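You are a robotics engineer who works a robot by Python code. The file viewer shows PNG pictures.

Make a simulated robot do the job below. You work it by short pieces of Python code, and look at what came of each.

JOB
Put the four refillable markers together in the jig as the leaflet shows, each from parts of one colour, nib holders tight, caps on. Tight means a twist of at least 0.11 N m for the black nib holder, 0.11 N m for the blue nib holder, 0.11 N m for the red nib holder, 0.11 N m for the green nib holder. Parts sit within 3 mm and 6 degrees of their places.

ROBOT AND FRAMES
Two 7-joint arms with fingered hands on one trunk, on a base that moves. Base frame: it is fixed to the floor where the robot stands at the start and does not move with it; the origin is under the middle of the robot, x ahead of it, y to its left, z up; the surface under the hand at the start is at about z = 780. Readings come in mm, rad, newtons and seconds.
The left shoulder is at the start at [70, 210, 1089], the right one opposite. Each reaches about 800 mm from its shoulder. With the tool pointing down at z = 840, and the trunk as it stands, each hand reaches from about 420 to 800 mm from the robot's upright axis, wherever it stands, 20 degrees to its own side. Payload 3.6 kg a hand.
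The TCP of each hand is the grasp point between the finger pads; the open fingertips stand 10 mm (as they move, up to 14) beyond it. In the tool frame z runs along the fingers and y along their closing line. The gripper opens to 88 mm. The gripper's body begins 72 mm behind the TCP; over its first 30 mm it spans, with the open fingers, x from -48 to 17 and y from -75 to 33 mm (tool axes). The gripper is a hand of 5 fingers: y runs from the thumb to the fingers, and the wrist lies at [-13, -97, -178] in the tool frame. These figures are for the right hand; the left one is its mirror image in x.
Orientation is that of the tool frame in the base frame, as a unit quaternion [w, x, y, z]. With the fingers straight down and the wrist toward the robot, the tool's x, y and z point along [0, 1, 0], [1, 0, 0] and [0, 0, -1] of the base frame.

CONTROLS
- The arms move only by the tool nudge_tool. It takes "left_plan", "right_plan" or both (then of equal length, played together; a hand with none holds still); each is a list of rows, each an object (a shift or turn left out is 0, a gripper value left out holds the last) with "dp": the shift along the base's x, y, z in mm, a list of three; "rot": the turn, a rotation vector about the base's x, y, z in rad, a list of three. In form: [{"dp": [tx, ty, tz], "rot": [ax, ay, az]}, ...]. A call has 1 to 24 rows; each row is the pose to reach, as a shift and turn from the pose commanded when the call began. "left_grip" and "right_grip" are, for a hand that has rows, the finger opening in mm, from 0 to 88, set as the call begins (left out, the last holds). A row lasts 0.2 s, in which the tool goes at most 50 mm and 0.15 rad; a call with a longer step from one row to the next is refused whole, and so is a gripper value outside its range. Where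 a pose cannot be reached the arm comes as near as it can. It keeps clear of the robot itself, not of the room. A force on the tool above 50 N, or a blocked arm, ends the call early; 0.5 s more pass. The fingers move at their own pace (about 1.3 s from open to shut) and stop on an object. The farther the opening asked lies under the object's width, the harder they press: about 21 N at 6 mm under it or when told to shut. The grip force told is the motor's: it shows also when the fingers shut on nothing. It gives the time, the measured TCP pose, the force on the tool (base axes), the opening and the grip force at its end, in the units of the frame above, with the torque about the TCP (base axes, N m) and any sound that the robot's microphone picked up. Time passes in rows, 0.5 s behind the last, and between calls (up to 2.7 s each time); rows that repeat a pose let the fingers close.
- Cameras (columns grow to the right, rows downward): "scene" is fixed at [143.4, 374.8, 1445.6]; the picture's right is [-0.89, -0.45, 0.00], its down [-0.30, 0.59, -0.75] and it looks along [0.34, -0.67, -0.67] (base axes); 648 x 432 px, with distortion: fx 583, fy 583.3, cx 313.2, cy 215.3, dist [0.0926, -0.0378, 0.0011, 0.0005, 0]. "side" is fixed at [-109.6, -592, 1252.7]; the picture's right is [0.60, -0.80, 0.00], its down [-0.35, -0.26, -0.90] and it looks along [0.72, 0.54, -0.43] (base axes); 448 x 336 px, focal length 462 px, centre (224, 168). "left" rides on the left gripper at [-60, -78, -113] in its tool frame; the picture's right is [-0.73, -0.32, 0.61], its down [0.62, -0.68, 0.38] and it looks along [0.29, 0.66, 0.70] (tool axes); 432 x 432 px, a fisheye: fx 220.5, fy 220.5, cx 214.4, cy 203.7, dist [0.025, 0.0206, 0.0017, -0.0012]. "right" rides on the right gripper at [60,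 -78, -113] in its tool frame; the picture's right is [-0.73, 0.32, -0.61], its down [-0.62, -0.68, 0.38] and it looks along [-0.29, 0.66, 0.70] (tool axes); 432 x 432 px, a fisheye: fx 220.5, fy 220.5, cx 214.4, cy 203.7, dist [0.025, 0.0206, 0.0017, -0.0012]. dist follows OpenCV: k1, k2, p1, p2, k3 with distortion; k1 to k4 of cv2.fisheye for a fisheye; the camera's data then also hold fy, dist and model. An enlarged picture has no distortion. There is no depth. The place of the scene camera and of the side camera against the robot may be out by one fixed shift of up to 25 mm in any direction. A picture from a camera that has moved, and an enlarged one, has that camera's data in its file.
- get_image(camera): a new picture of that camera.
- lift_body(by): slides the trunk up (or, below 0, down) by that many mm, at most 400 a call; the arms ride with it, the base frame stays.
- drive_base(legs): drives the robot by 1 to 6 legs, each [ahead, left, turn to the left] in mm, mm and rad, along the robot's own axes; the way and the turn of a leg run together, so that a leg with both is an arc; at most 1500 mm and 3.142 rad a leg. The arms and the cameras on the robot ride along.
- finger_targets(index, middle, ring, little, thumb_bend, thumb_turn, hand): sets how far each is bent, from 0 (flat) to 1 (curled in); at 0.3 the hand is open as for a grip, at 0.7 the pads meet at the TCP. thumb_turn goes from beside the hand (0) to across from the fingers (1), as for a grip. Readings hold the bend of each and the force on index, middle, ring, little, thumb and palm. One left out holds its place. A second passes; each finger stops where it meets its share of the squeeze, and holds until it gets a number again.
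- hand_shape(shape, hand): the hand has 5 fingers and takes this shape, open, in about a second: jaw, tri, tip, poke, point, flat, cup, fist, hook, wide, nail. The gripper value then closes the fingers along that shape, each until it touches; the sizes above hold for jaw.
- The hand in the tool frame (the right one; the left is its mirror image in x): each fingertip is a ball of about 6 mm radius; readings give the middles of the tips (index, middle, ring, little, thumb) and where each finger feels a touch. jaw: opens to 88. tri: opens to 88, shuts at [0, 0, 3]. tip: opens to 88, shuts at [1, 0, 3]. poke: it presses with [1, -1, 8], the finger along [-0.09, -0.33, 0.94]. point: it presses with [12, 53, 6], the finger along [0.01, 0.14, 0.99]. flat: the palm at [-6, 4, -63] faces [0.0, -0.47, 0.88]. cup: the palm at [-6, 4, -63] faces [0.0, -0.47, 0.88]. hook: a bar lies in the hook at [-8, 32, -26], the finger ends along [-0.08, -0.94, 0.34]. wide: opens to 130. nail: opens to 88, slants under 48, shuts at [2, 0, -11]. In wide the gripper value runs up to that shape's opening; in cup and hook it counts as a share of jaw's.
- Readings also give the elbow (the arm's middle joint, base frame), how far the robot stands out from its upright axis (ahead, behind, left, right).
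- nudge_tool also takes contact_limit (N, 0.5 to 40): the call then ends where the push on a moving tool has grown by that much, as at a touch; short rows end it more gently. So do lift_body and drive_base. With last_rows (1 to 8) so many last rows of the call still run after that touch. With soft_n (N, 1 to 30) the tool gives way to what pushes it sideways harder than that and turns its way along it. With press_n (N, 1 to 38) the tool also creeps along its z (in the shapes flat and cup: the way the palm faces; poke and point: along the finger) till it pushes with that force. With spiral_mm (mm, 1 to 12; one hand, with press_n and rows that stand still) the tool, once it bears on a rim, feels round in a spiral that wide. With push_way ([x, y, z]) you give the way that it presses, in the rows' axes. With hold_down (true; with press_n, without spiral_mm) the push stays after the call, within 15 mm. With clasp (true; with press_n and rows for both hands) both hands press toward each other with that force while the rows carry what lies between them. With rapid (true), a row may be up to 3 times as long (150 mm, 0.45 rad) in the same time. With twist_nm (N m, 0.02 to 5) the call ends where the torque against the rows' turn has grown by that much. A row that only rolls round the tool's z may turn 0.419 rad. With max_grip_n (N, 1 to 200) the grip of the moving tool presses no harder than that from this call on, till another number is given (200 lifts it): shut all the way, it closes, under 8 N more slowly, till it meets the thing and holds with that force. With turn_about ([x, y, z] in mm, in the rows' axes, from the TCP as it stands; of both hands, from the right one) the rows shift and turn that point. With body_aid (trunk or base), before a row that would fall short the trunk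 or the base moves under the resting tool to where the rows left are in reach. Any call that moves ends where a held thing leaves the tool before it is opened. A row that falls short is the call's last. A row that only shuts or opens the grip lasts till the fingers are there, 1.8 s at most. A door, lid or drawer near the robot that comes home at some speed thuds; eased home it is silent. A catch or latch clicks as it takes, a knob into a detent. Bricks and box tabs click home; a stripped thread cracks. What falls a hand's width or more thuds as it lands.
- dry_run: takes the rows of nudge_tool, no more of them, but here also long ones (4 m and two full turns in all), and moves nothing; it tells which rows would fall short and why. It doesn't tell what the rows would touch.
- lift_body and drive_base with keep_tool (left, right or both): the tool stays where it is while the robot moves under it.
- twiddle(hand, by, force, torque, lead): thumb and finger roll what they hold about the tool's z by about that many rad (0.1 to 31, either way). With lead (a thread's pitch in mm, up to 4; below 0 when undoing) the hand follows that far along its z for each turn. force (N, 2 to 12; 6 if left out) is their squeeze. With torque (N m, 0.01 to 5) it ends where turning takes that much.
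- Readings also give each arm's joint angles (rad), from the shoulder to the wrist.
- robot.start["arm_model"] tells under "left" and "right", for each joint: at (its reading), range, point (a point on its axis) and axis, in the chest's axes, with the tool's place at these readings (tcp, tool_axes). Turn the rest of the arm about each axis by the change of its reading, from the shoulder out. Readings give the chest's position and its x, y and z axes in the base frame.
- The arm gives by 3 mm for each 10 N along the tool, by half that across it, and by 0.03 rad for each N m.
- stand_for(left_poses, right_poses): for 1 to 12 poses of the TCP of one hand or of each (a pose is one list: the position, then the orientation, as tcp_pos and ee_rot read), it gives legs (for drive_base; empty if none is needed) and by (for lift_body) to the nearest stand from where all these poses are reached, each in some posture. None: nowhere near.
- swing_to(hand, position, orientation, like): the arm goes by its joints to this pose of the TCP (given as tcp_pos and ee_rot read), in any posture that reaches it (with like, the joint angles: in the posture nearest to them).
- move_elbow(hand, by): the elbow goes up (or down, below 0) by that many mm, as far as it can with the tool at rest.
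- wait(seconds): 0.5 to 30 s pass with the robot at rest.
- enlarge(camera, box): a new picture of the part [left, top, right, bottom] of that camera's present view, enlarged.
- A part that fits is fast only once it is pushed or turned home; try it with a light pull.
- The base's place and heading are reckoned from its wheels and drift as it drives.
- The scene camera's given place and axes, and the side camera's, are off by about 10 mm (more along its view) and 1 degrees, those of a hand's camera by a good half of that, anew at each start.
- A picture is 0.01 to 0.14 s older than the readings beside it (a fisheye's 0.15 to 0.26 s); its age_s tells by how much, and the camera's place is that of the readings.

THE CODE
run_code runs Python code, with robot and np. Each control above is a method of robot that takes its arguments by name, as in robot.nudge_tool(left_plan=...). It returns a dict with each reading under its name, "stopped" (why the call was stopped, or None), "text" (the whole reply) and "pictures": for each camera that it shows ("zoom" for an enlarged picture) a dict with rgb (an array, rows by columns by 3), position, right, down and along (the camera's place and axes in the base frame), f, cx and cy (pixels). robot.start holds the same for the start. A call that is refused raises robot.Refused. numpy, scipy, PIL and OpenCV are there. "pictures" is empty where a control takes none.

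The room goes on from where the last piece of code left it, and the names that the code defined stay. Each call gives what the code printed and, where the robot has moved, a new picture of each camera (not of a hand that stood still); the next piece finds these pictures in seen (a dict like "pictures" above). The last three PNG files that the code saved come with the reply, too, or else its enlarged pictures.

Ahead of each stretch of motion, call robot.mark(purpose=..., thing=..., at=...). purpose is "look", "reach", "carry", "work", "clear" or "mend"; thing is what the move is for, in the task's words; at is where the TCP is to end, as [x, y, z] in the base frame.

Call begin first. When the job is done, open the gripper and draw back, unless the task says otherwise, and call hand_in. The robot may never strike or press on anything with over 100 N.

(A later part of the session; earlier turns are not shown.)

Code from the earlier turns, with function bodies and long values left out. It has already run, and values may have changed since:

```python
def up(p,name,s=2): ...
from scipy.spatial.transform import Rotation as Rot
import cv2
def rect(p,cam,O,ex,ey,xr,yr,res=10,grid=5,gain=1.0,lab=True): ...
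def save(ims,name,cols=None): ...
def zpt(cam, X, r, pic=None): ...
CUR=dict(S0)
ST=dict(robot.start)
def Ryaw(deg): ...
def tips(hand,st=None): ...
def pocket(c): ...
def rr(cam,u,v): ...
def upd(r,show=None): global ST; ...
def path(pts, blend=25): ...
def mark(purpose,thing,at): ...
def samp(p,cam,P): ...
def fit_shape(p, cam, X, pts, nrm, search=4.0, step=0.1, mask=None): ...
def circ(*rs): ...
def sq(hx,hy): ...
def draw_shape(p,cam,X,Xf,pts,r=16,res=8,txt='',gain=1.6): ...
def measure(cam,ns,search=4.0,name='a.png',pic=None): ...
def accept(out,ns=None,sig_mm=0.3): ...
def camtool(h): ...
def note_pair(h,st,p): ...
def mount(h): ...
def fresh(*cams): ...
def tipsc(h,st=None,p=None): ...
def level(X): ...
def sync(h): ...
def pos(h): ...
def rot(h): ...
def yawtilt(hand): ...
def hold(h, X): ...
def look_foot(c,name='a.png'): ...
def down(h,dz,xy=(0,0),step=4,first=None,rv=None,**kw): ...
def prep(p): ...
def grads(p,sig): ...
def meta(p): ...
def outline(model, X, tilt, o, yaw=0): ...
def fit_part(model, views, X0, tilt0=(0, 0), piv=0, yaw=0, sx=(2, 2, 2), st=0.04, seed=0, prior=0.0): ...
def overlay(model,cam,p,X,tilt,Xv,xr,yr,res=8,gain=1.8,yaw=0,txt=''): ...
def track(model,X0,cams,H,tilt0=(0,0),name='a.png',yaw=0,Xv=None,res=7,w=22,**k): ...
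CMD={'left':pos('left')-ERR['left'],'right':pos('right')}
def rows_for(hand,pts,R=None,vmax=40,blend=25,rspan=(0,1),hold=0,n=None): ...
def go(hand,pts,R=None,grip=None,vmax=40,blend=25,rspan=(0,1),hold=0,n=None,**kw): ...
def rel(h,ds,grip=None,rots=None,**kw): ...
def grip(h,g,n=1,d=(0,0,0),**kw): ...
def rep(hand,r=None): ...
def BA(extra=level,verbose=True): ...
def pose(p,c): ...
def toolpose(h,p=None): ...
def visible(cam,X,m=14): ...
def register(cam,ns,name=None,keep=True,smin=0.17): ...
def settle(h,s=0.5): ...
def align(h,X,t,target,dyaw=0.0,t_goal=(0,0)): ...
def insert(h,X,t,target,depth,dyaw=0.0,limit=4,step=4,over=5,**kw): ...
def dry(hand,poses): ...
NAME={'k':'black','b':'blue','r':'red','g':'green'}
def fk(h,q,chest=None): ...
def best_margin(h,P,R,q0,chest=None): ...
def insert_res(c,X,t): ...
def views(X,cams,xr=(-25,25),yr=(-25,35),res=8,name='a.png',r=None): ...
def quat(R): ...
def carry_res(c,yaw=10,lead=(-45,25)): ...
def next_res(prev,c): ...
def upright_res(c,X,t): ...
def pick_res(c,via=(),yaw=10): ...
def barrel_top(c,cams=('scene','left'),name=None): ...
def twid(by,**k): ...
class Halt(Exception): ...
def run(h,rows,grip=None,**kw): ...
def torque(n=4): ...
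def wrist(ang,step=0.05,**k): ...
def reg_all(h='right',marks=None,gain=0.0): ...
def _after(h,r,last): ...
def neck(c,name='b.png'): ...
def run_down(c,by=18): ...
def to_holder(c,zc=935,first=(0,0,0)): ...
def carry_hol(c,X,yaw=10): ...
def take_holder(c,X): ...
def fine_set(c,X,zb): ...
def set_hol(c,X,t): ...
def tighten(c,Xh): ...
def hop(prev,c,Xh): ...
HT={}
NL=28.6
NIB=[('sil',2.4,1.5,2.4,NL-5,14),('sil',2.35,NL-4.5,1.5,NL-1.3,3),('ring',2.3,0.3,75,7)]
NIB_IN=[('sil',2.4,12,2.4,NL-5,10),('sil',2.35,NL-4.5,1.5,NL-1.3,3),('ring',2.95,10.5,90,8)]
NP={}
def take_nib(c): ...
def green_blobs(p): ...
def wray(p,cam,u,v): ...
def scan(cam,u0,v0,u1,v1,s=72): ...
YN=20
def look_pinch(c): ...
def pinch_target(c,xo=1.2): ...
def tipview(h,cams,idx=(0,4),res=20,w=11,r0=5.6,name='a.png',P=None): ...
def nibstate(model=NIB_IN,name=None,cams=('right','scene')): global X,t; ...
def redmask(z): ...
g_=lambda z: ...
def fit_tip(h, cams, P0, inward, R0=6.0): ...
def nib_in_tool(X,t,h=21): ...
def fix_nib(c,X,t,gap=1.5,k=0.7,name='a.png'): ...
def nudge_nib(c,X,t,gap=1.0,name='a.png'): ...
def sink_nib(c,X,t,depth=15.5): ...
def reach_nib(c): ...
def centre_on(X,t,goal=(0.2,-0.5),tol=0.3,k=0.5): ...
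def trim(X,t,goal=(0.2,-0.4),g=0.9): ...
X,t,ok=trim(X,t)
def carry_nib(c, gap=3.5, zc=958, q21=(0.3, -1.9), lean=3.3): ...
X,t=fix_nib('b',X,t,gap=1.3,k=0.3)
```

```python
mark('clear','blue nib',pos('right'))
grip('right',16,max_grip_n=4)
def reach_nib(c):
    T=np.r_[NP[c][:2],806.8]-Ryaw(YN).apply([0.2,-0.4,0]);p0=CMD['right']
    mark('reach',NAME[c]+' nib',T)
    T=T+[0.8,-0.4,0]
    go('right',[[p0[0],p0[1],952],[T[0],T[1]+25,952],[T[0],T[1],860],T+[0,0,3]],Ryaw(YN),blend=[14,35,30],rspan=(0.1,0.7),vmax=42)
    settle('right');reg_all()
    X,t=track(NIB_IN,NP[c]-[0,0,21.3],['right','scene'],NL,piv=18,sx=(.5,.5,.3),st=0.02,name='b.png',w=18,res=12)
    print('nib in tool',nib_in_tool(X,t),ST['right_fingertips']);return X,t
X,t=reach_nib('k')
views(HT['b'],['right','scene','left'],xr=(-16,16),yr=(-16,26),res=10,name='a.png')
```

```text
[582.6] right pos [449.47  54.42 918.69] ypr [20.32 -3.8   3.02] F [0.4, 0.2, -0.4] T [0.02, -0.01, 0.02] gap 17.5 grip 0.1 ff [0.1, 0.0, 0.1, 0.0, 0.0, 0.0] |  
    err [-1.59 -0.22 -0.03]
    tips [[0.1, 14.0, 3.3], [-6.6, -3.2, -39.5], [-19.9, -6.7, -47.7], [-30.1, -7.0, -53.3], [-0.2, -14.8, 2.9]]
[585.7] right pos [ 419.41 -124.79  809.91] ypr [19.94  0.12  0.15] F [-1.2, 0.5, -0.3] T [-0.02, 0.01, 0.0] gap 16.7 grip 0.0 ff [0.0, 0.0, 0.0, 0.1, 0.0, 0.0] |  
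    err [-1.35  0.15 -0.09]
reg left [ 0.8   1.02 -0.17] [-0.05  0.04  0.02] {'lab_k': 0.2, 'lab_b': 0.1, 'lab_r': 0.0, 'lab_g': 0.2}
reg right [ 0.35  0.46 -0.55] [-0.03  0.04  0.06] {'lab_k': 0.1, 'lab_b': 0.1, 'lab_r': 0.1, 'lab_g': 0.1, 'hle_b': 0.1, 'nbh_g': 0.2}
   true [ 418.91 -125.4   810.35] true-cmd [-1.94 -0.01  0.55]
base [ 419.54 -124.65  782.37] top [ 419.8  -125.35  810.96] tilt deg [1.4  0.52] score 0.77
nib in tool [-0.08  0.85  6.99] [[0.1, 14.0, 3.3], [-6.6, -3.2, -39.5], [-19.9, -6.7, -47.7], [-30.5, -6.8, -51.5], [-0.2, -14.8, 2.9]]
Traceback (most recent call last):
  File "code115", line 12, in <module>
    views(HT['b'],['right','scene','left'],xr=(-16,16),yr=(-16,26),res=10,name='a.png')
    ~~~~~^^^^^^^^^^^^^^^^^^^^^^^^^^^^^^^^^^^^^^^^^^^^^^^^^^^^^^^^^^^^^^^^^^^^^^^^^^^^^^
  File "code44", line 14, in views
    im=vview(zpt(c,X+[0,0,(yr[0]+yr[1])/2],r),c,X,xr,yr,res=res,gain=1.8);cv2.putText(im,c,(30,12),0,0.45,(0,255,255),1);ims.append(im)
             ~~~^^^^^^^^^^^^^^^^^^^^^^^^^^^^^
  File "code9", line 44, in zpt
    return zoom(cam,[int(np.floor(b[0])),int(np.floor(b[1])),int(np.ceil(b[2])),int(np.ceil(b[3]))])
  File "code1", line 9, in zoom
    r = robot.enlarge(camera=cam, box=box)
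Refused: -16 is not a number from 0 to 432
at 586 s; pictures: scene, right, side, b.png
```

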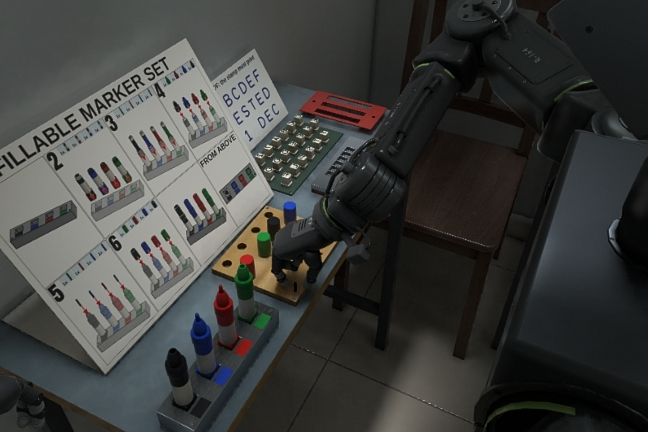

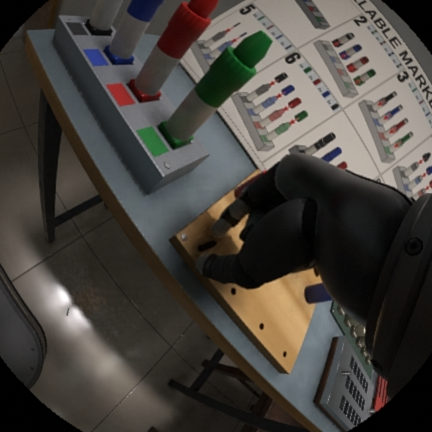

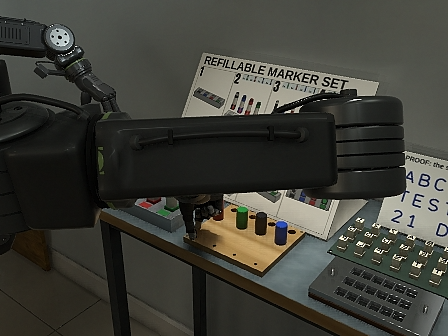

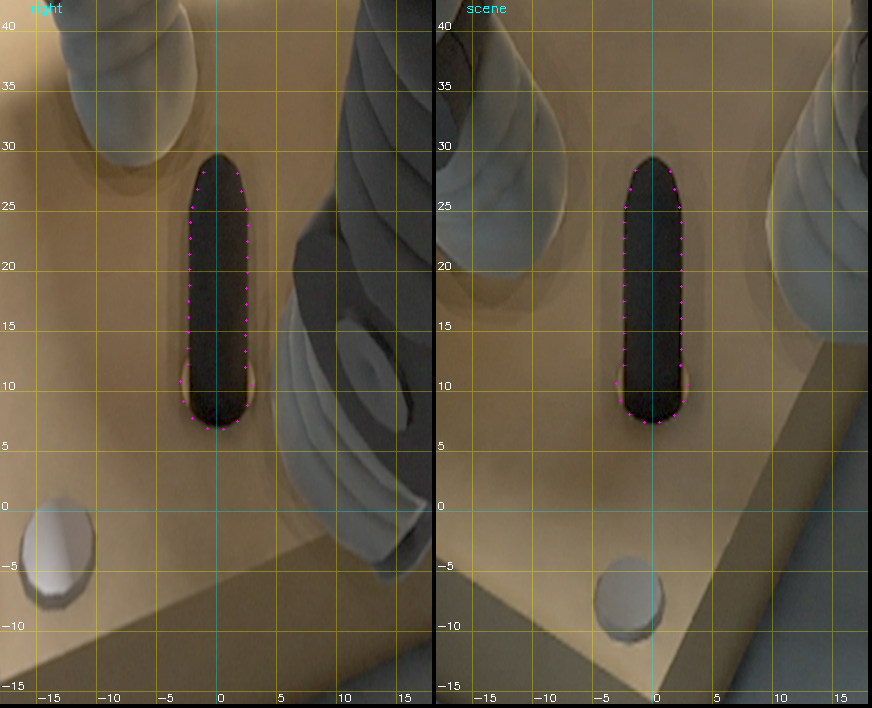

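```python
q=nib_in_tool(X,t);d=rot('right').apply([q[0]-0.2,q[1]+0.5,0]);d[2]=806.8-pos('right')[2];d=d+0.6*(pos('right')-CMD['right']);print(d)
rel('right',[d*0.6,d]);settle('right');reg_all(gain=0.3)
X,t=track(NIB_IN,X,['right','scene'],NL,tilt0=t,piv=18,sx=(.4,.4,.3),st=0.02,name=None);q=nib_in_tool(X,t);print('nib in tool',q)
ok=abs(q[0]-0.25)<0.5 and abs(q[1]+0.5)<1.1
if not ok: X,t,ok=trim(X,t)
if ok:
    r=grip('right',0,max_grip_n=1.5);print(ST['right_touch'])
    settle('right');nibstate(name='a.png')
```

```text
[ 0.2   0.19 -3.22]
[587.0] right pos [ 419.61 -124.64  806.4 ] ypr [19.9   0.05  0.16] F [-0.2, -1.5, -0.1] T [-0.01, -0.01, -0.01] gap 16.7 grip 0.0 ff [0.0, 0.0, 0.1, 0.1, 0.0, 0.1] |  
    err [-1.3   0.03 -0.68]
reg left [ 0.8   0.82 -0.04] [-0.08  0.06  0.04] {'lab_k': 0.2, 'lab_b': 0.0, 'lab_r': 0.1, 'lab_g': 0.1}
reg right [0.76 0.43 0.25] [0.   0.01 0.04] {'lab_k': 0.1, 'lab_b': 0.1, 'lab_r': 0.0, 'lab_g': 0.2, 'nbh_g': 0.2}
   true [ 419.91 -125.56  806.41] true-cmd [-1.14 -0.36 -0.17]
base [ 419.7  -124.57  782.52] top [ 419.6  -125.05  811.11] tilt deg [ 0.96 -0.2 ] score 0.77
nib in tool [ 0.68 -0.05  2.9 ]
[588.9] right pos [ 419.84 -124.66  806.62] ypr [19.89  0.03  0.16] F [1.5, 0.1, 0.0] T [0.0, -0.02, 0.03] gap 0.1 grip 1.6 ff [3.6, 0.0, 0.1, 0.0, 2.2, 0.0] |  
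    err [-0.69  0.13 -0.42]
    tips [[1.1, 5.4, 4.1], [-6.5, -2.8, -43.2], [-21.3, -5.8, -47.7], [-31.4, -7.0, -53.6], [-0.5, -9.0, 2.9]]
[[0.9, 0.3, 4.1], None, None, None, [1.3, -3.9, 3.2]]
reg left [ 0.74  1.17 -0.19] [-0.04  0.04  0.01] {'lab_k': 0.2, 'lab_b': 0.1, 'lab_r': 0.0, 'lab_g': 0.2}
reg right [0.64 0.39 0.26] [-0.02  0.02  0.05] {'lab_k': 0.1, 'lab_b': 0.1, 'lab_r': 0.1, 'lab_g': 0.1, 'nbh_g': 0.1}
   true [ 420.19 -125.41  806.66] true-cmd [-0.52 -0.1   0.13]
base [ 420.35 -125.44  782.83] top [ 417.14 -124.64  811.24] tilt deg [-1.61 -6.44] score 0.47
  nib@21 in tool [ 1.27 -1.88  2.98] tips [1.1, 5.4, 4.1] [-0.5, -9.0, 2.9] touch [[1.0, 0.8, 3.4], None, None, None, [1.4, -3.4, 3.1]] ff [3.6, 0.1, 0.1, 0.1, 2.1, 0.0]
at 589 s; pictures: scene, right, side, a.png
```

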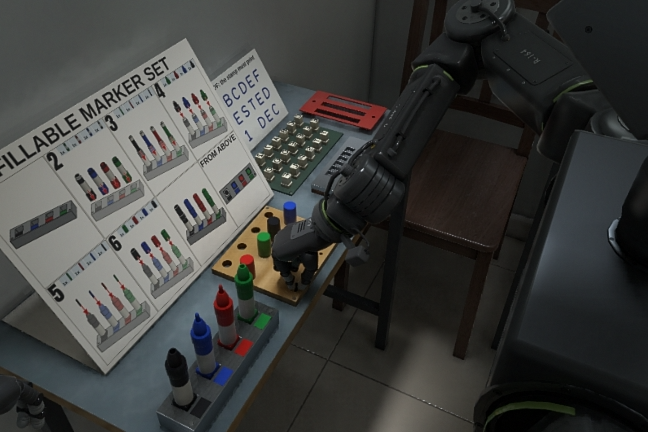

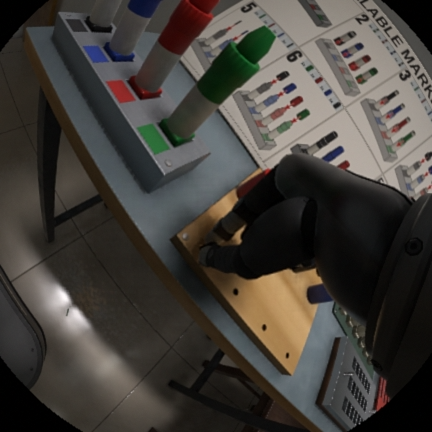

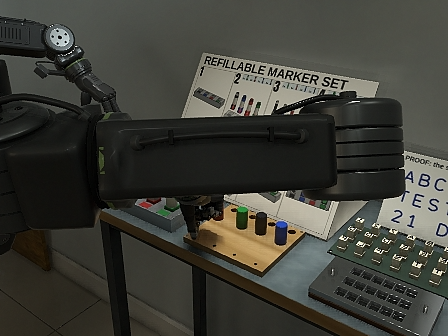

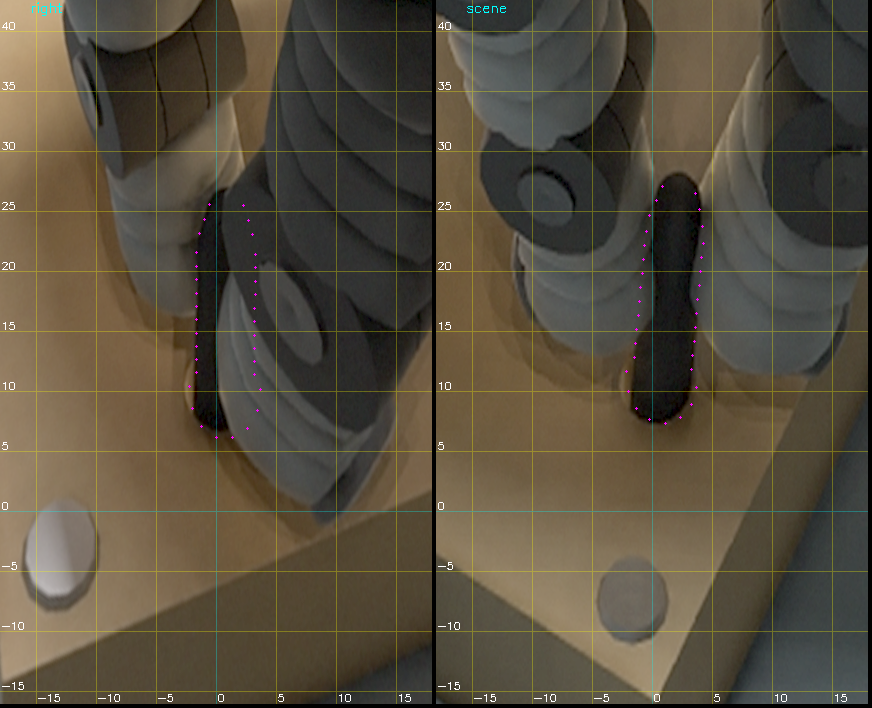

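```python
X,t=carry_nib('k',gap=3.0)
off=X-HT['k']
if np.linalg.norm(off[:2])<4 and abs(off[2]-3)<2.5:
    X,t=fix_nib('k',X,t,gap=1.3,k=0.3,name='c.png')
    if np.linalg.norm((X-HT['k'])[:2])<0.75: sink_nib('k',X,t,depth=15.5)
```

```text
[592.6] right pos [451.38 101.67 935.68] ypr [19.94 -2.98  0.94] F [0.9, -0.2, -0.6] T [-0.05, -0.01, 0.0] gap 0.1 grip 1.2 ff [2.3, 0.0, 0.0, 0.0, 2.3, 0.0] |  
    err [-0.73  0.1  -1.37]
reg left [ 0.04  0.31 -0.05] [ 0.   -0.01  0.  ] {'lab_k': 0.1, 'lab_b': 0.1, 'lab_r': 0.0, 'lab_g': 0.1}
reg right [ 0.72 -0.31  0.32] [-0.01  0.09  0.11] {'lab_k': 0.1, 'lab_b': 0.1, 'lab_r': 0.1, 'lab_g': 0.1, 'hle_r': 0.1, 'hle_k': 0.1, 'hle_g': 0.1, 'hle_b': 0.1}
   true [452.17 101.29 935.91] true-cmd [-0.25  0.2  -0.95]
[593.1] right pos [452.17 101.29 935.91] ypr [19.81 -3.04  1.  ] F [0.1, 0.3, 0.2] T [-0.02, -0.02, 0.02] gap 0.1 grip 1.3 ff [2.2, 0.1, 0.0, 0.0, 2.2, 0.0] |  
[[1.1, 4.2, 3.7], [-6.5, -2.8, -43.2], [-21.3, -6.0, -49.9], [-31.4, -7.0, -53.6], [0.2, -10.2, 2.7]] [[2.1, 0.5, 4.3], None, None, None, [2.3, -5.7, 2.5]]
base [449.47 102.17 911.83] top [447.8  102.88 940.37] tilt deg [-1.42 -3.35] score 0.50
base [449.52 102.16 911.58] top [447.75 102.91 940.11] tilt deg [-1.51 -3.56] score 0.51
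off [ 0.15 -0.54  2.6 ] nib@21 [ 2.68 -3.42  3.19]
[593.9] right pos [453.87 100.36 935.11] ypr [19.67  0.17  2.62] F [-0.5, 0.1, -1.3] T [0.04, 0.05, 0.03] gap 0.1 grip 1.4 ff [2.4, 0.0, 0.1, 0.1, 2.2, 0.0] |  
    err [ 0.09  0.28 -0.33]
reg left [ 0.05  0.36 -0.05] [ 0.   -0.    0.01] {'lab_k': 0.1, 'lab_b': 0.1, 'lab_r': 0.1, 'lab_g': 0.1}
reg right [-0.8  -0.68 -0.18] [ 0.02 -0.03  0.12] {'lab_k': 0.2, 'lab_b': 0.1, 'lab_r': 0.0, 'lab_g': 0.2, 'hle_r': 0.0, 'hle_k': 0.1, 'hle_g': 0.0, 'hle_b': 0.1, 'nbh_g': 0.1}
   true [453.68 101.62 935.02] true-cmd [-0.02  0.57 -0.02]
base [449.88 103.21 911.78] top [449.6  103.29 940.37] tilt deg [-0.17 -0.57] score 0.51
off [0.52 0.51 2.8 ] nib@21 [ 2.8  -3.25  2.33] [[1.9, 0.3, 3.5], None, None, None, [1.9, -5.2, 3.1]] [2.3, 0.0, 0.1, 0.0, 2.2, 0.1]
[596.9] right pos [452.08 101.52 916.95] ypr [19.77  0.34  2.61] F [-0.2, 0.2, 0.7] T [-0.04, 0.04, -0.03] gap 0.1 grip 0.9 ff [2.5, 0.0, 0.0, 0.1, 2.4, 0.0] | stopped in row 8 (right hand): the force on the tool changed by as much as was asked 
    err [-1.    0.16  0.  ]
reg left [ 0.03  0.34 -0.04] [ 0.01 -0.    0.01] {'lab_k': 0.1, 'lab_b': 0.0, 'lab_r': 0.1, 'lab_g': 0.2}
reg right [ 0.79 -0.52  0.31] [0.01 0.06 0.14] {'lab_k': 0.1, 'lab_b': 0.1, 'lab_r': 0.0, 'lab_g': 0.2, 'hle_r': 0.1, 'hle_k': 0.1, 'hle_g': 0.1, 'hle_b': 0.1}
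   true [453.02 101.29 917.47] true-cmd [-0.32  0.6   0.05]
[597.4] right pos [453.02 101.29 917.47] ypr [19.65  0.28  2.69] F [0.4, -0.5, 0.6] T [-0.02, 0.01, -0.02] gap 0.1 grip 1.8 ff [2.5, 0.0, 0.0, 0.1, 2.4, 0.0] |  
[[1.4, -0.6, 3.8], None, None, None, [2.6, -5.3, 3.1]]
at 597 s; pictures: scene, right, side, a.png, c.png, b.png
```

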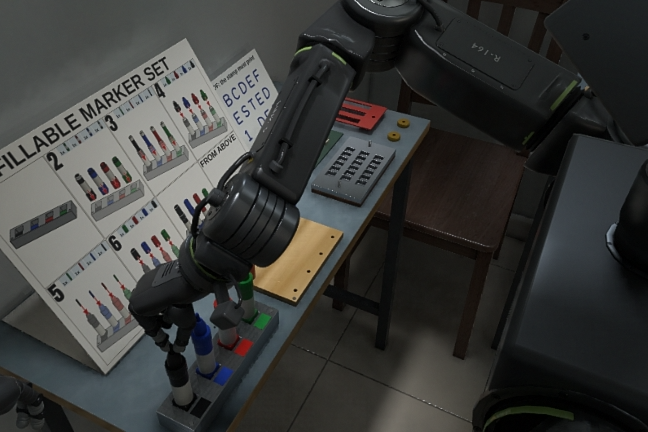

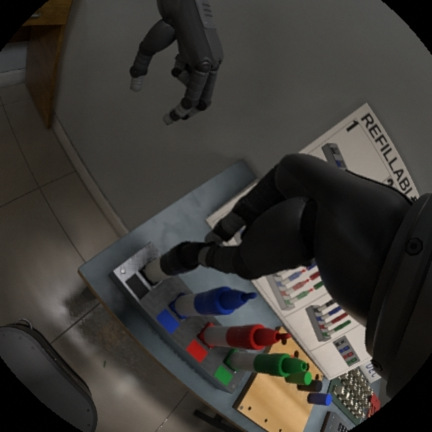

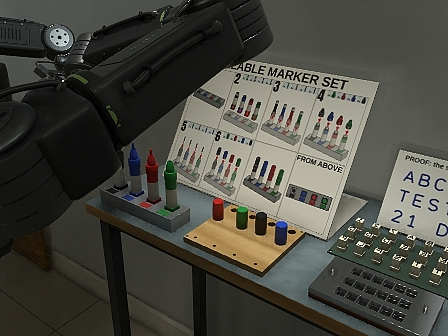

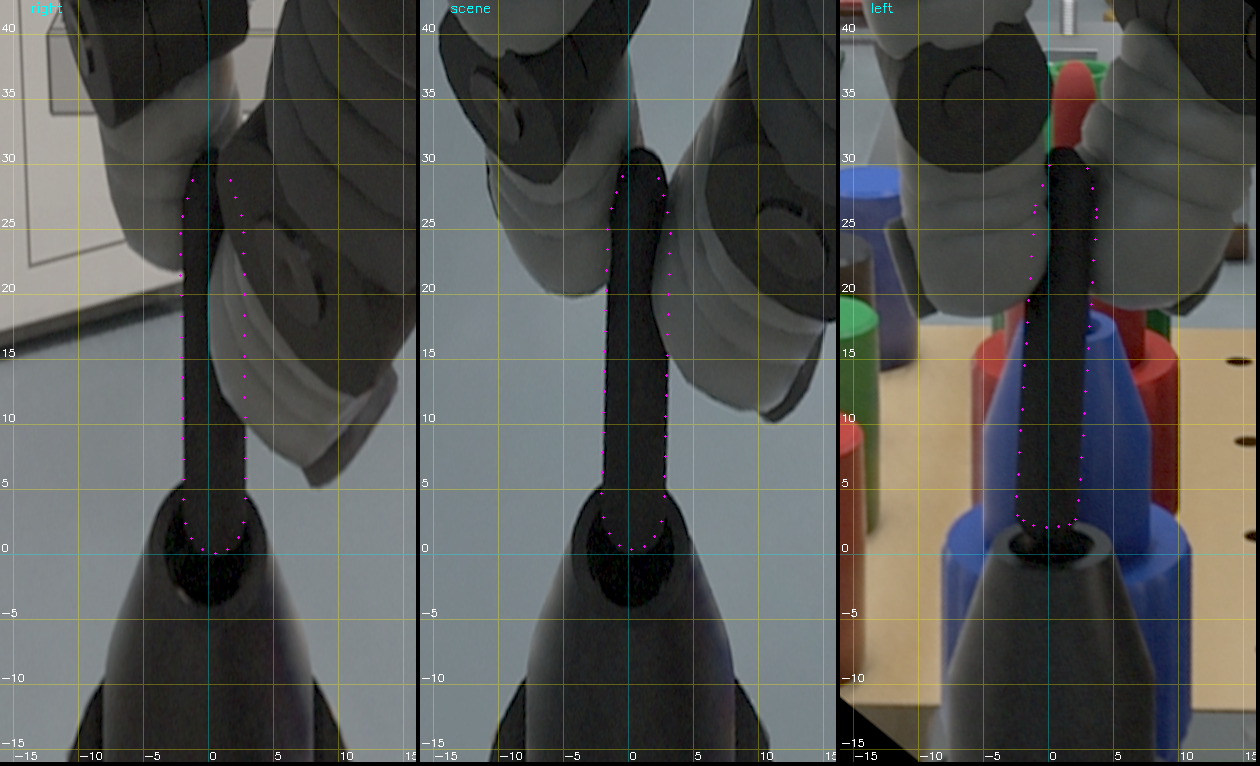

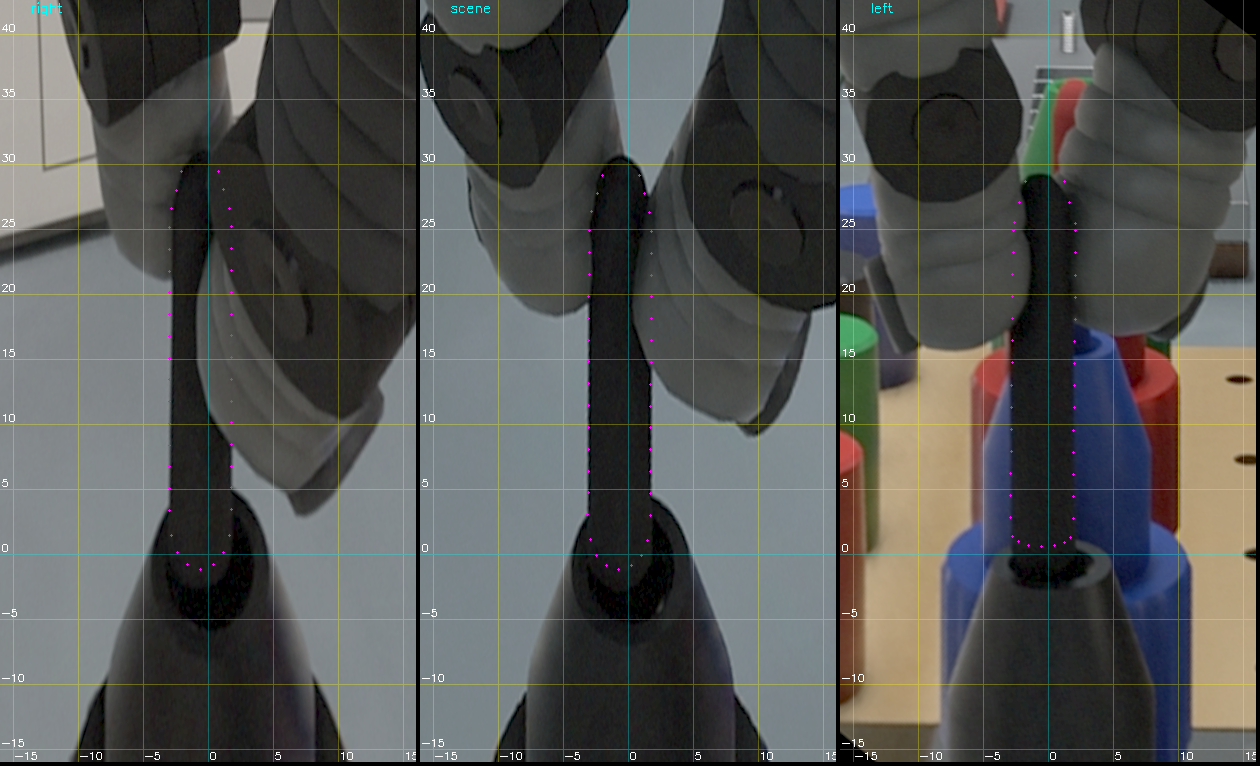

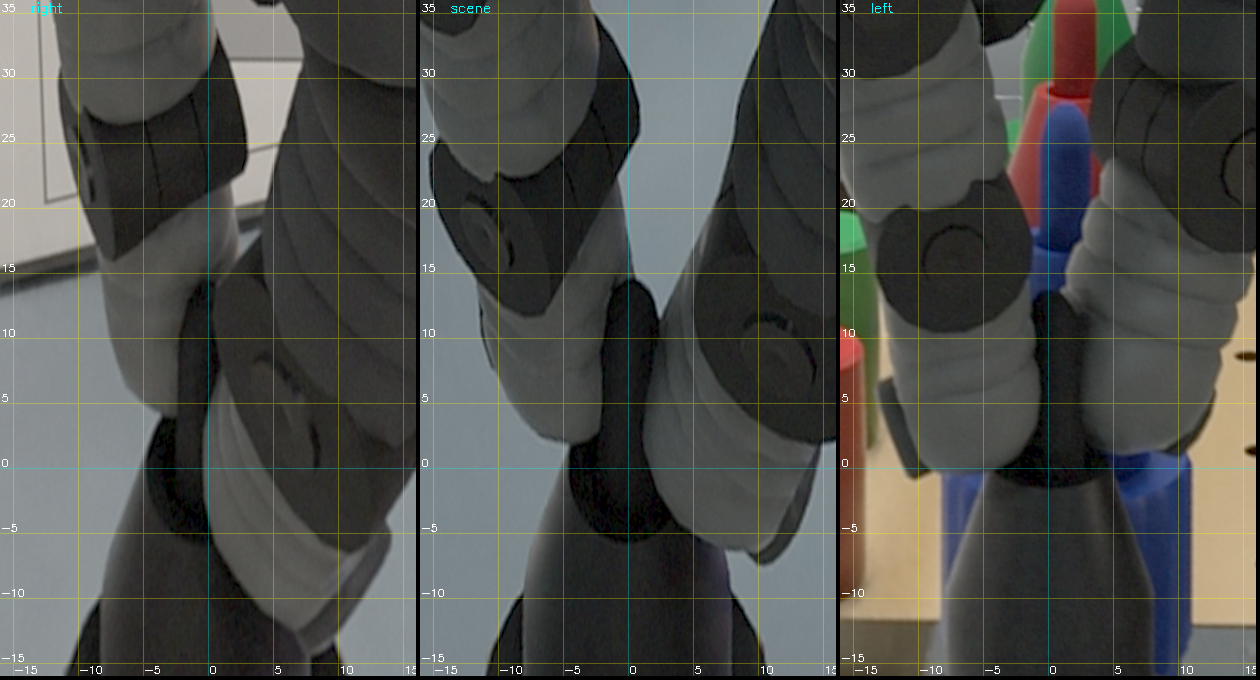

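```python
mark('clear','black nib',pos('right'))
grip('right',16,max_grip_n=6)
settle('right');reg_all(gain=0.3)
views(HT['k'],['right','scene','left'],xr=(-16,16),yr=(-16,26),res=10,name='a.png')
z1=robot.enlarge(camera='scene',box=[40,250,150,360])['pictures']['zoom']
z2=robot.enlarge(camera='side',box=[180,130,270,200])['pictures']['zoom']
up(z2,'b.png',2);up(z1,'c.png',2)
```

```text
[598.7] right pos [452.08 101.49 916.76] ypr [19.76  0.34  2.61] F [0.0, 0.0, 0.1] T [0.01, -0.01, -0.03] gap 16.9 grip 0.0 ff [0.1, 0.0, 0.1, 0.1, 0.0, 0.0] |  
    err [-1.    0.15 -0.19]
    tips [[-1.0, 14.3, 3.2], [-7.0, -3.3, -41.2], [-21.2, -6.0, -47.5], [-30.4, -6.7, -52.6], [0.8, -15.0, 2.0]]
reg left [ 0.02  0.33 -0.03] [ 0.01 -0.    0.01] {'lab_k': 0.1, 'lab_b': 0.1, 'lab_r': 0.1, 'lab_g': 0.2}
reg right [ 0.81 -0.42  0.39] [0.01 0.06 0.14] {'lab_k': 0.1, 'lab_b': 0.1, 'lab_r': 0.1, 'lab_g': 0.1, 'hle_r': 0.1, 'hle_k': 0.1, 'hle_g': 0.1, 'hle_b': 0.2}
   true [453.05 101.28 917.19] true-cmd [-0.28  0.59 -0.23]
at 599 s; pictures: scene, right, side, a.png, b.png, c.png
```

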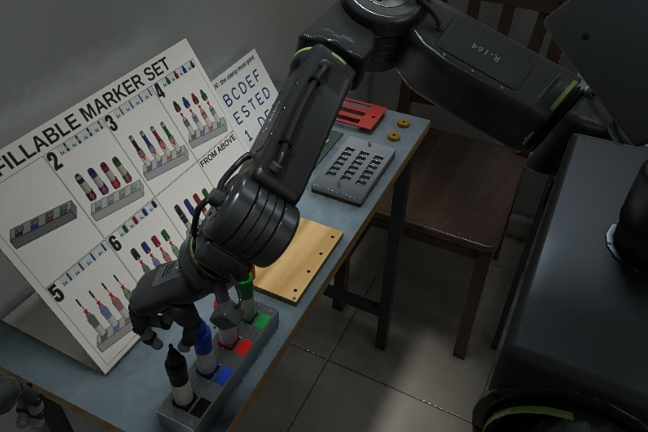

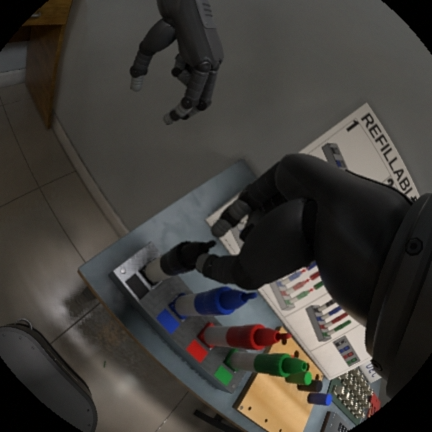

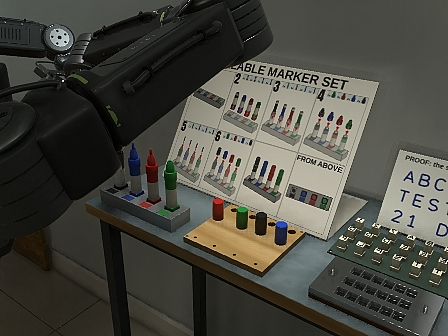

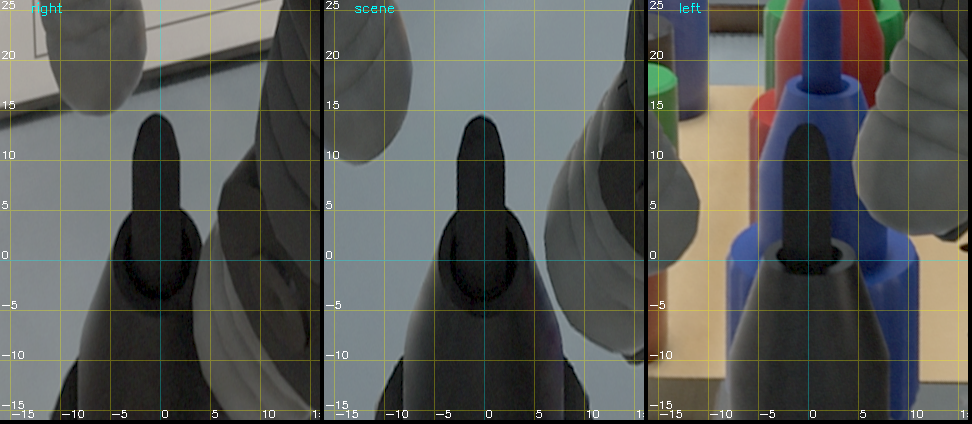

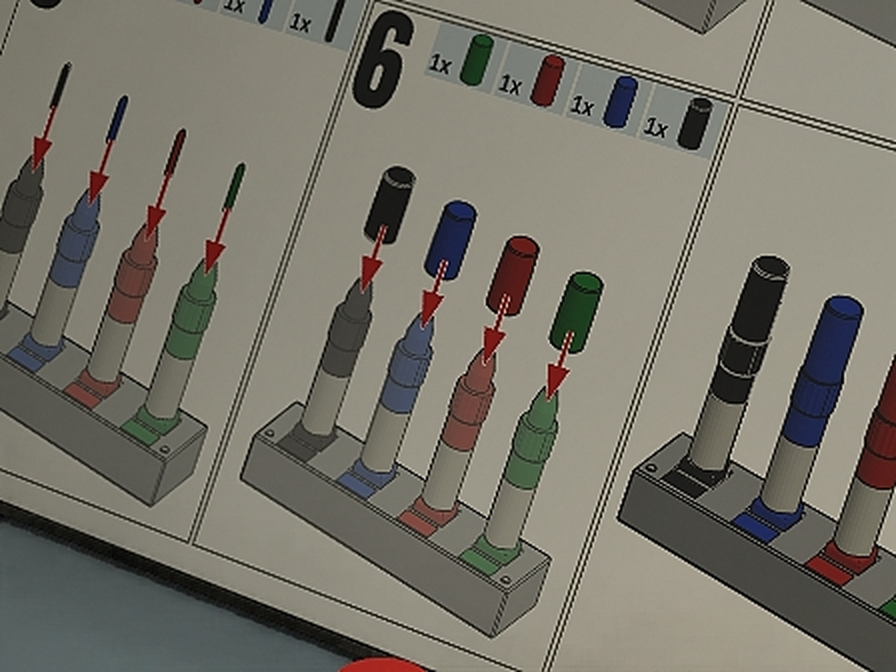

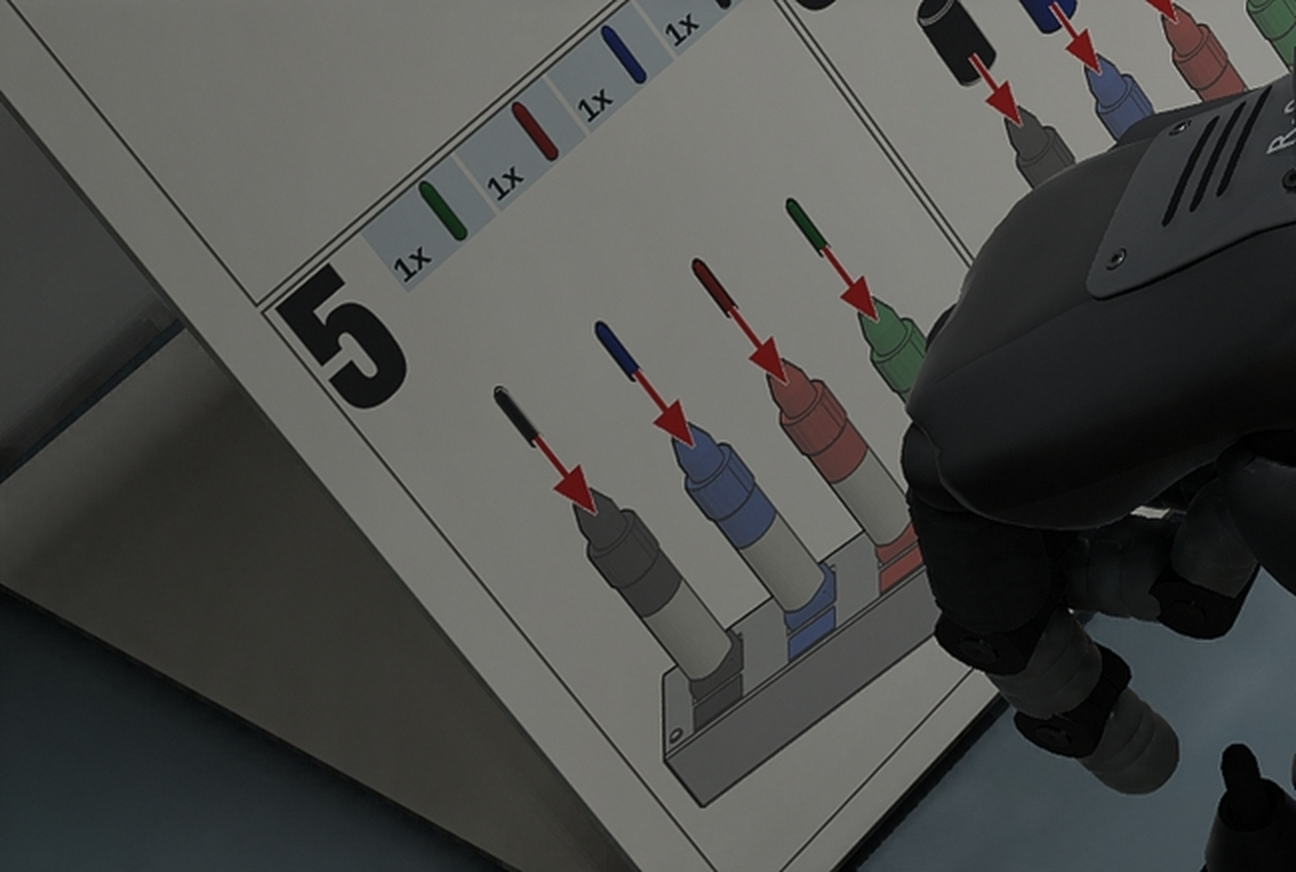

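```python
G0=np.array([322,-144,2.4]);ims=[]
for cam in('right','left','scene'):
    try:
        p=zpt(cam,G0,40);im=rect(p,cam,G0,[0,-1,0],[1,0,0],(-35,35),(-35,35),res=6,gain=2.5);cv2.putText(im,cam,(30,12),0,0.45,(0,255,255),1);ims.append(im)
    except Exception as e: print(cam,e)
save(ims,'a.png');up(CUR['left'],'b.png',2)
```

```text
scene 509 is not a number from 0 to 432
at 599 s; pictures: a.png, b.png
```

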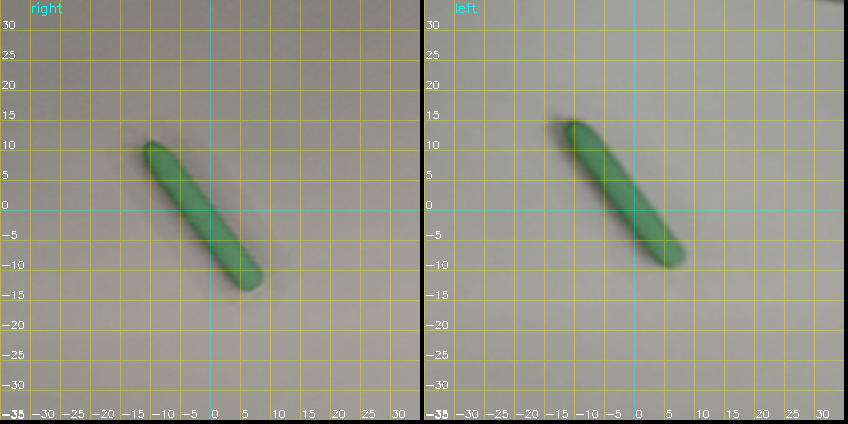

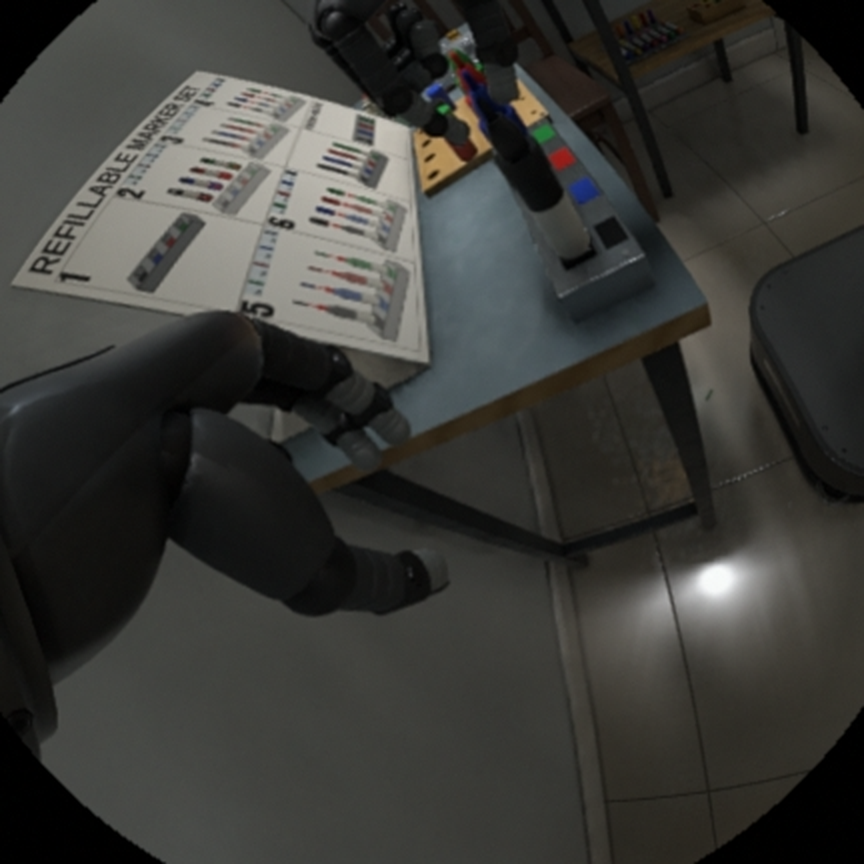

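```python
G0=np.array([322,-142.3,2.4]);GAZ=36.3
qR=np.array(ST['right_joint angles']);print(qR,ST['chest position'],ST['trunk travel left (down, up)'],ST['stands out'])
Pg=np.r_[G0[:2]+5*np.array([np.cos(np.radians(GAZ)),np.sin(np.radians(GAZ))]),0.]
Rg=Ryaw(GAZ-90)
s_=robot.stand_for(right_poses=[[*map(float,Pg),*quat(Rg)],[*map(float,Pg+[0,0,120]),*quat(Rg)]]);print(s_['text'])
for bx,by,th in [(-200,0,0),(-250,0,0),(-300,0,0),(-200,100,0),(-200,150,0),(-250,150,0),(-150,150,0),(-220,60,-15),(-200,120,-20),(-250,0,-20),(-150,200,-30)]:
    Q=Rot.from_euler('z',-th,degrees=True);P_=Q.apply(Pg-[bx,by,0]);out=[]
    for cz in(466,520):
        m,q=best_margin('right',P_,Q*Rg,qR,chest=[0,0,cz]);out.append((round(m,2),np.round(q,2).tolist()))
    print((bx,by,th),P_.round(0),out)
print('handshake')
def Rhs(az): # tool x up, tool z horizontal toward azimuth az
    z=np.array([np.cos(np.radians(az)),np.sin(np.radians(az)),0]);x=np.array([0,0,1.]);return Rot.from_matrix(np.c_[x,np.cross(z,x),z])
for az in(30,45,60,75,90,105,120):
    R_=Rhs(az);P_=HT['g']+[0,0,15]+R_.apply([0,0,8])
    for cz in(1082,1200):
        m,q=best_margin('right',P_,R_,qR,chest=[0,0,cz]);print(az,cz,round(m,2),q.round(2),'elbow',fk('right',q,[0,0,cz])[2][3].round(0),'wrist',fk('right',q,[0,0,cz])[2][5].round(0))
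```

```text
[ 1.92  0.17 -1.86  1.92  1.13 -1.13  1.61] [3.4, 2.0, 1080.6] [-617.0, 323.0] [585.0, 267.0, 534.0, 296.0]
legs: [[-75.0, 0.0, 0.0]]
by: -600.0
(-200, 0, 0) [ 526. -139.    0.] [(np.float64(0.21), [1.39, 0.18, -2.35, 1.33, 1.01, -1.2, 2.5]), (np.float64(0.26), [1.21, 0.14, -2.3, 1.11, 0.93, -1.15, 2.44])]
(-250, 0, 0) [ 576. -139.    0.] [(np.float64(0.27), [1.33, 0.12, -2.29, 1.06, 1.06, -1.14, 2.29]), (np.float64(0.35), [1.14, 0.05, -2.22, 0.77, 0.99, -1.07, 2.2])]
(-300, 0, 0) [ 626. -139.    0.] [(np.float64(0.35), [1.22, -0.0, -2.22, 0.62, 1.15, -1.06, 2.0]), (-9, [0.99, -0.12, -1.86, 0.22, 0.85, -0.97, 1.82])]
(-200, 100, 0) [ 526. -239.    0.] [(np.float64(0.26), [1.38, 0.47, -2.3, 1.44, 0.83, -1.15, 2.41]), (np.float64(0.33), [1.21, 0.41, -2.24, 1.23, 0.76, -1.09, 2.38])]
(-200, 150, 0) [ 526. -289.    0.] [(np.float64(0.31), [1.36, 0.6, -2.26, 1.45, 0.76, -1.11, 2.33]), (np.float64(0.38), [1.18, 0.53, -2.19, 1.24, 0.7, -1.04, 2.32])]
(-250, 150, 0) [ 576. -289.    0.] [(np.float64(0.38), [1.31, 0.51, -2.19, 1.19, 0.85, -1.03, 2.16]), (np.float64(0.46), [1.13, 0.42, -2.1, 0.95, 0.8, -0.95, 2.11])]
(-150, 150, 0) [ 476. -289.    0.] [(np.float64(0.23), [1.38, 0.67, -2.33, 1.66, 0.67, -1.18, 2.48]), (np.float64(0.3), [1.21, 0.6, -2.26, 1.46, 0.61, -1.11, 2.48])]
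(-220, 60, -15) [579. -51.   0.] [(np.float64(0.32), [1.29, -0.03, -2.25, 0.96, 0.99, -1.1, 2.13]), (np.float64(0.33), [0.97, -0.07, -1.83, 0.62, 0.6, -1.08, 1.91])]
(-200, 120, -20) [583. -64.   0.] [(np.float64(0.35), [1.29, 0.04, -2.21, 1.02, 0.9, -1.06, 2.08]), (np.float64(0.4), [1.03, -0.01, -1.94, 0.72, 0.66, -1.02, 1.92])]
(-250, 0, -20) [589.  66.   0.] [(-9, [1.02, -0.45, -1.82, 0.2, 0.76, -1.06, 1.67]), (-9, [0.95, -0.55, -3.16, 0.14, 1.75, -0.87, 1.96])]
(-150, 200, -30) [582. -56.   0.] [(np.float64(0.41), [1.27, 0.1, -2.16, 1.09, 0.78, -1.01, 1.98]), (np.float64(0.45), [1.01, 0.05, -1.89, 0.81, 0.55, -0.96, 1.81])]
handshake
30 1082 0.23 [ 0.05  0.22 -0.85  2.28 -1.08 -1.18  2.53] elbow [ 103. -256.  780.] wrist [254. -43. 911.]
30 1200 0.09 [-0.31 -0.04 -0.54  1.96 -1.57 -0.62  2.91] elbow [  -2. -184.  901.] wrist [254. -43. 911.]
45 1082 0.16 [ 0.43  0.63 -1.15  2.35 -0.79 -1.25  2.83] elbow [ 189. -370.  849.] wrist [261. -93. 911.]
45 1200 0.4 [-0.35  0.   -0.39  2.02 -1.17 -0.25  2.6 ] elbow [ -12. -199.  903.] wrist [261. -93. 911.]
60 1082 0.15 [ 0.35  0.77 -0.99  2.36 -0.63 -0.85  2.83] elbow [ 165. -405.  866.] wrist [ 281. -140.  911.]
60 1200 0.49 [-0.21  0.32 -0.48  2.03 -0.78 -0.2   2.51] elbow [  31. -292.  906.] wrist [ 281. -140.  911.]
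75 1082 0.22 [ 0.32  0.85 -0.84  2.29 -0.39 -0.44  2.73] elbow [ 155. -425.  881.] wrist [ 312. -180.  911.]
75 1200 0.55 [-0.05  0.56 -0.59  1.97 -0.46 -0.04  2.46] elbow [  80. -358.  931.] wrist [ 312. -180.  911.]
90 1082 0.35 [ 0.49  0.95 -0.93  2.16 -0.14 -0.09  2.65] elbow [ 176. -445.  916.] wrist [ 353. -211.  911.]
90 1200 0.66 [ 0.22  0.75 -0.83  1.85 -0.11  0.18  2.34] elbow [ 140. -403.  972.] wrist [ 353. -211.  911.]
105 1082 0.52 [ 0.89  1.   -1.33  1.99  0.19  0.26  2.48] elbow [ 219. -453.  971.] wrist [ 400. -231.  911.]
105 1200 0.83 [ 0.72  0.86 -1.39  1.69  0.3   0.48  2.17] elbow [ 218. -423. 1037.] wrist [ 400. -231.  911.]
120 1082 0.64 [ 1.42  0.9  -1.93  1.78  0.46  0.65  2.36] elbow [ 276. -433. 1041.] wrist [ 451. -237.  911.]
120 1200 0.64 [ 0.98  0.77 -1.65  1.48  0.19  0.78  2.37] elbow [ 265. -403. 1065.] wrist [ 451. -237.  911.]
at 599 s; pictures: scene, side
```

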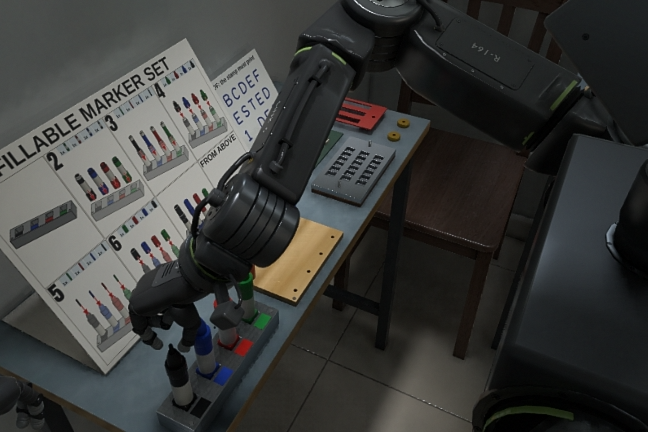

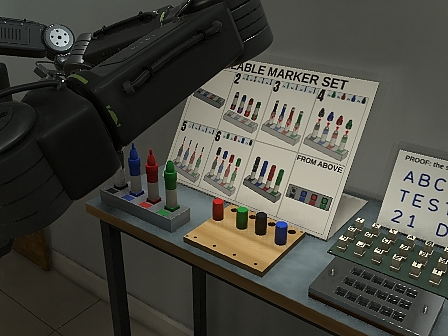

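```python
mark('mend','green nib',Pg)
p0=CMD['right'].copy()
go('right',[[p0[0],p0[1],965],[p0[0]-10,p0[1]-60,985]],Ryaw(10),blend=20,rspan=(0.3,1))
_after('right',robot.hand_shape(shape='nail',hand='right'),np.zeros(3))
r=upd(robot.drive_base(legs=[[-230,0,0]]));print(r['stopped'],r['robot x, y, heading'],r['time_s'],r['right_tcp_pos'],r['left_tcp_pos'],r['stands out'],r.get('heard'))
print([l for l in r['text'].split('\n') if not l.startswith(('left_','right_'))])
```

```text
[600.7] right pos [441.75  41.66 983.66] ypr [10.33  0.07  0.25] F [0.5, -0.1, 0.1] T [-0.03, -0.01, 0.02] gap 16.8 grip 0.1 ff [0.0, 0.0, 0.1, 0.0, 0.1, 0.0] |  
    err [-1.23  0.96 -1.52]
[601.6] right pos [443.83  42.99 984.67] ypr [10.38  0.14  0.08] F [-0.5, -0.1, 0.0] T [0.04, 0.0, 0.0] gap 76.9 grip 0.1 ff [0.0, 0.1, 0.0, 0.1, 0.0, 0.1] |  
    err [-0.18  1.63 -1.06]
None [-231.3, -2.5, 0.004] 603.8 [213.9, 42.5, 984.1] [300.5, 250.7, 891.6] [584.0, 267.0, 534.0, 331.0] None
['time_s: 603.8', 'trunk travel left (down, up): [-617.0, 323.0]', 'robot x, y, heading: [-231.3, -2.5, 0.004]', 'stands out: [584.0, 267.0, 534.0, 331.0]', 'chest position: [-224.3, -0.6, 1081.1]', 'chest axes: [[1.0, 0.0031, -0.0018], [-0.0031, 1.0, -0.0012], [0.0018, 0.0012, 1.0]]']
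at 604 s; pictures: scene, right, left, side
```

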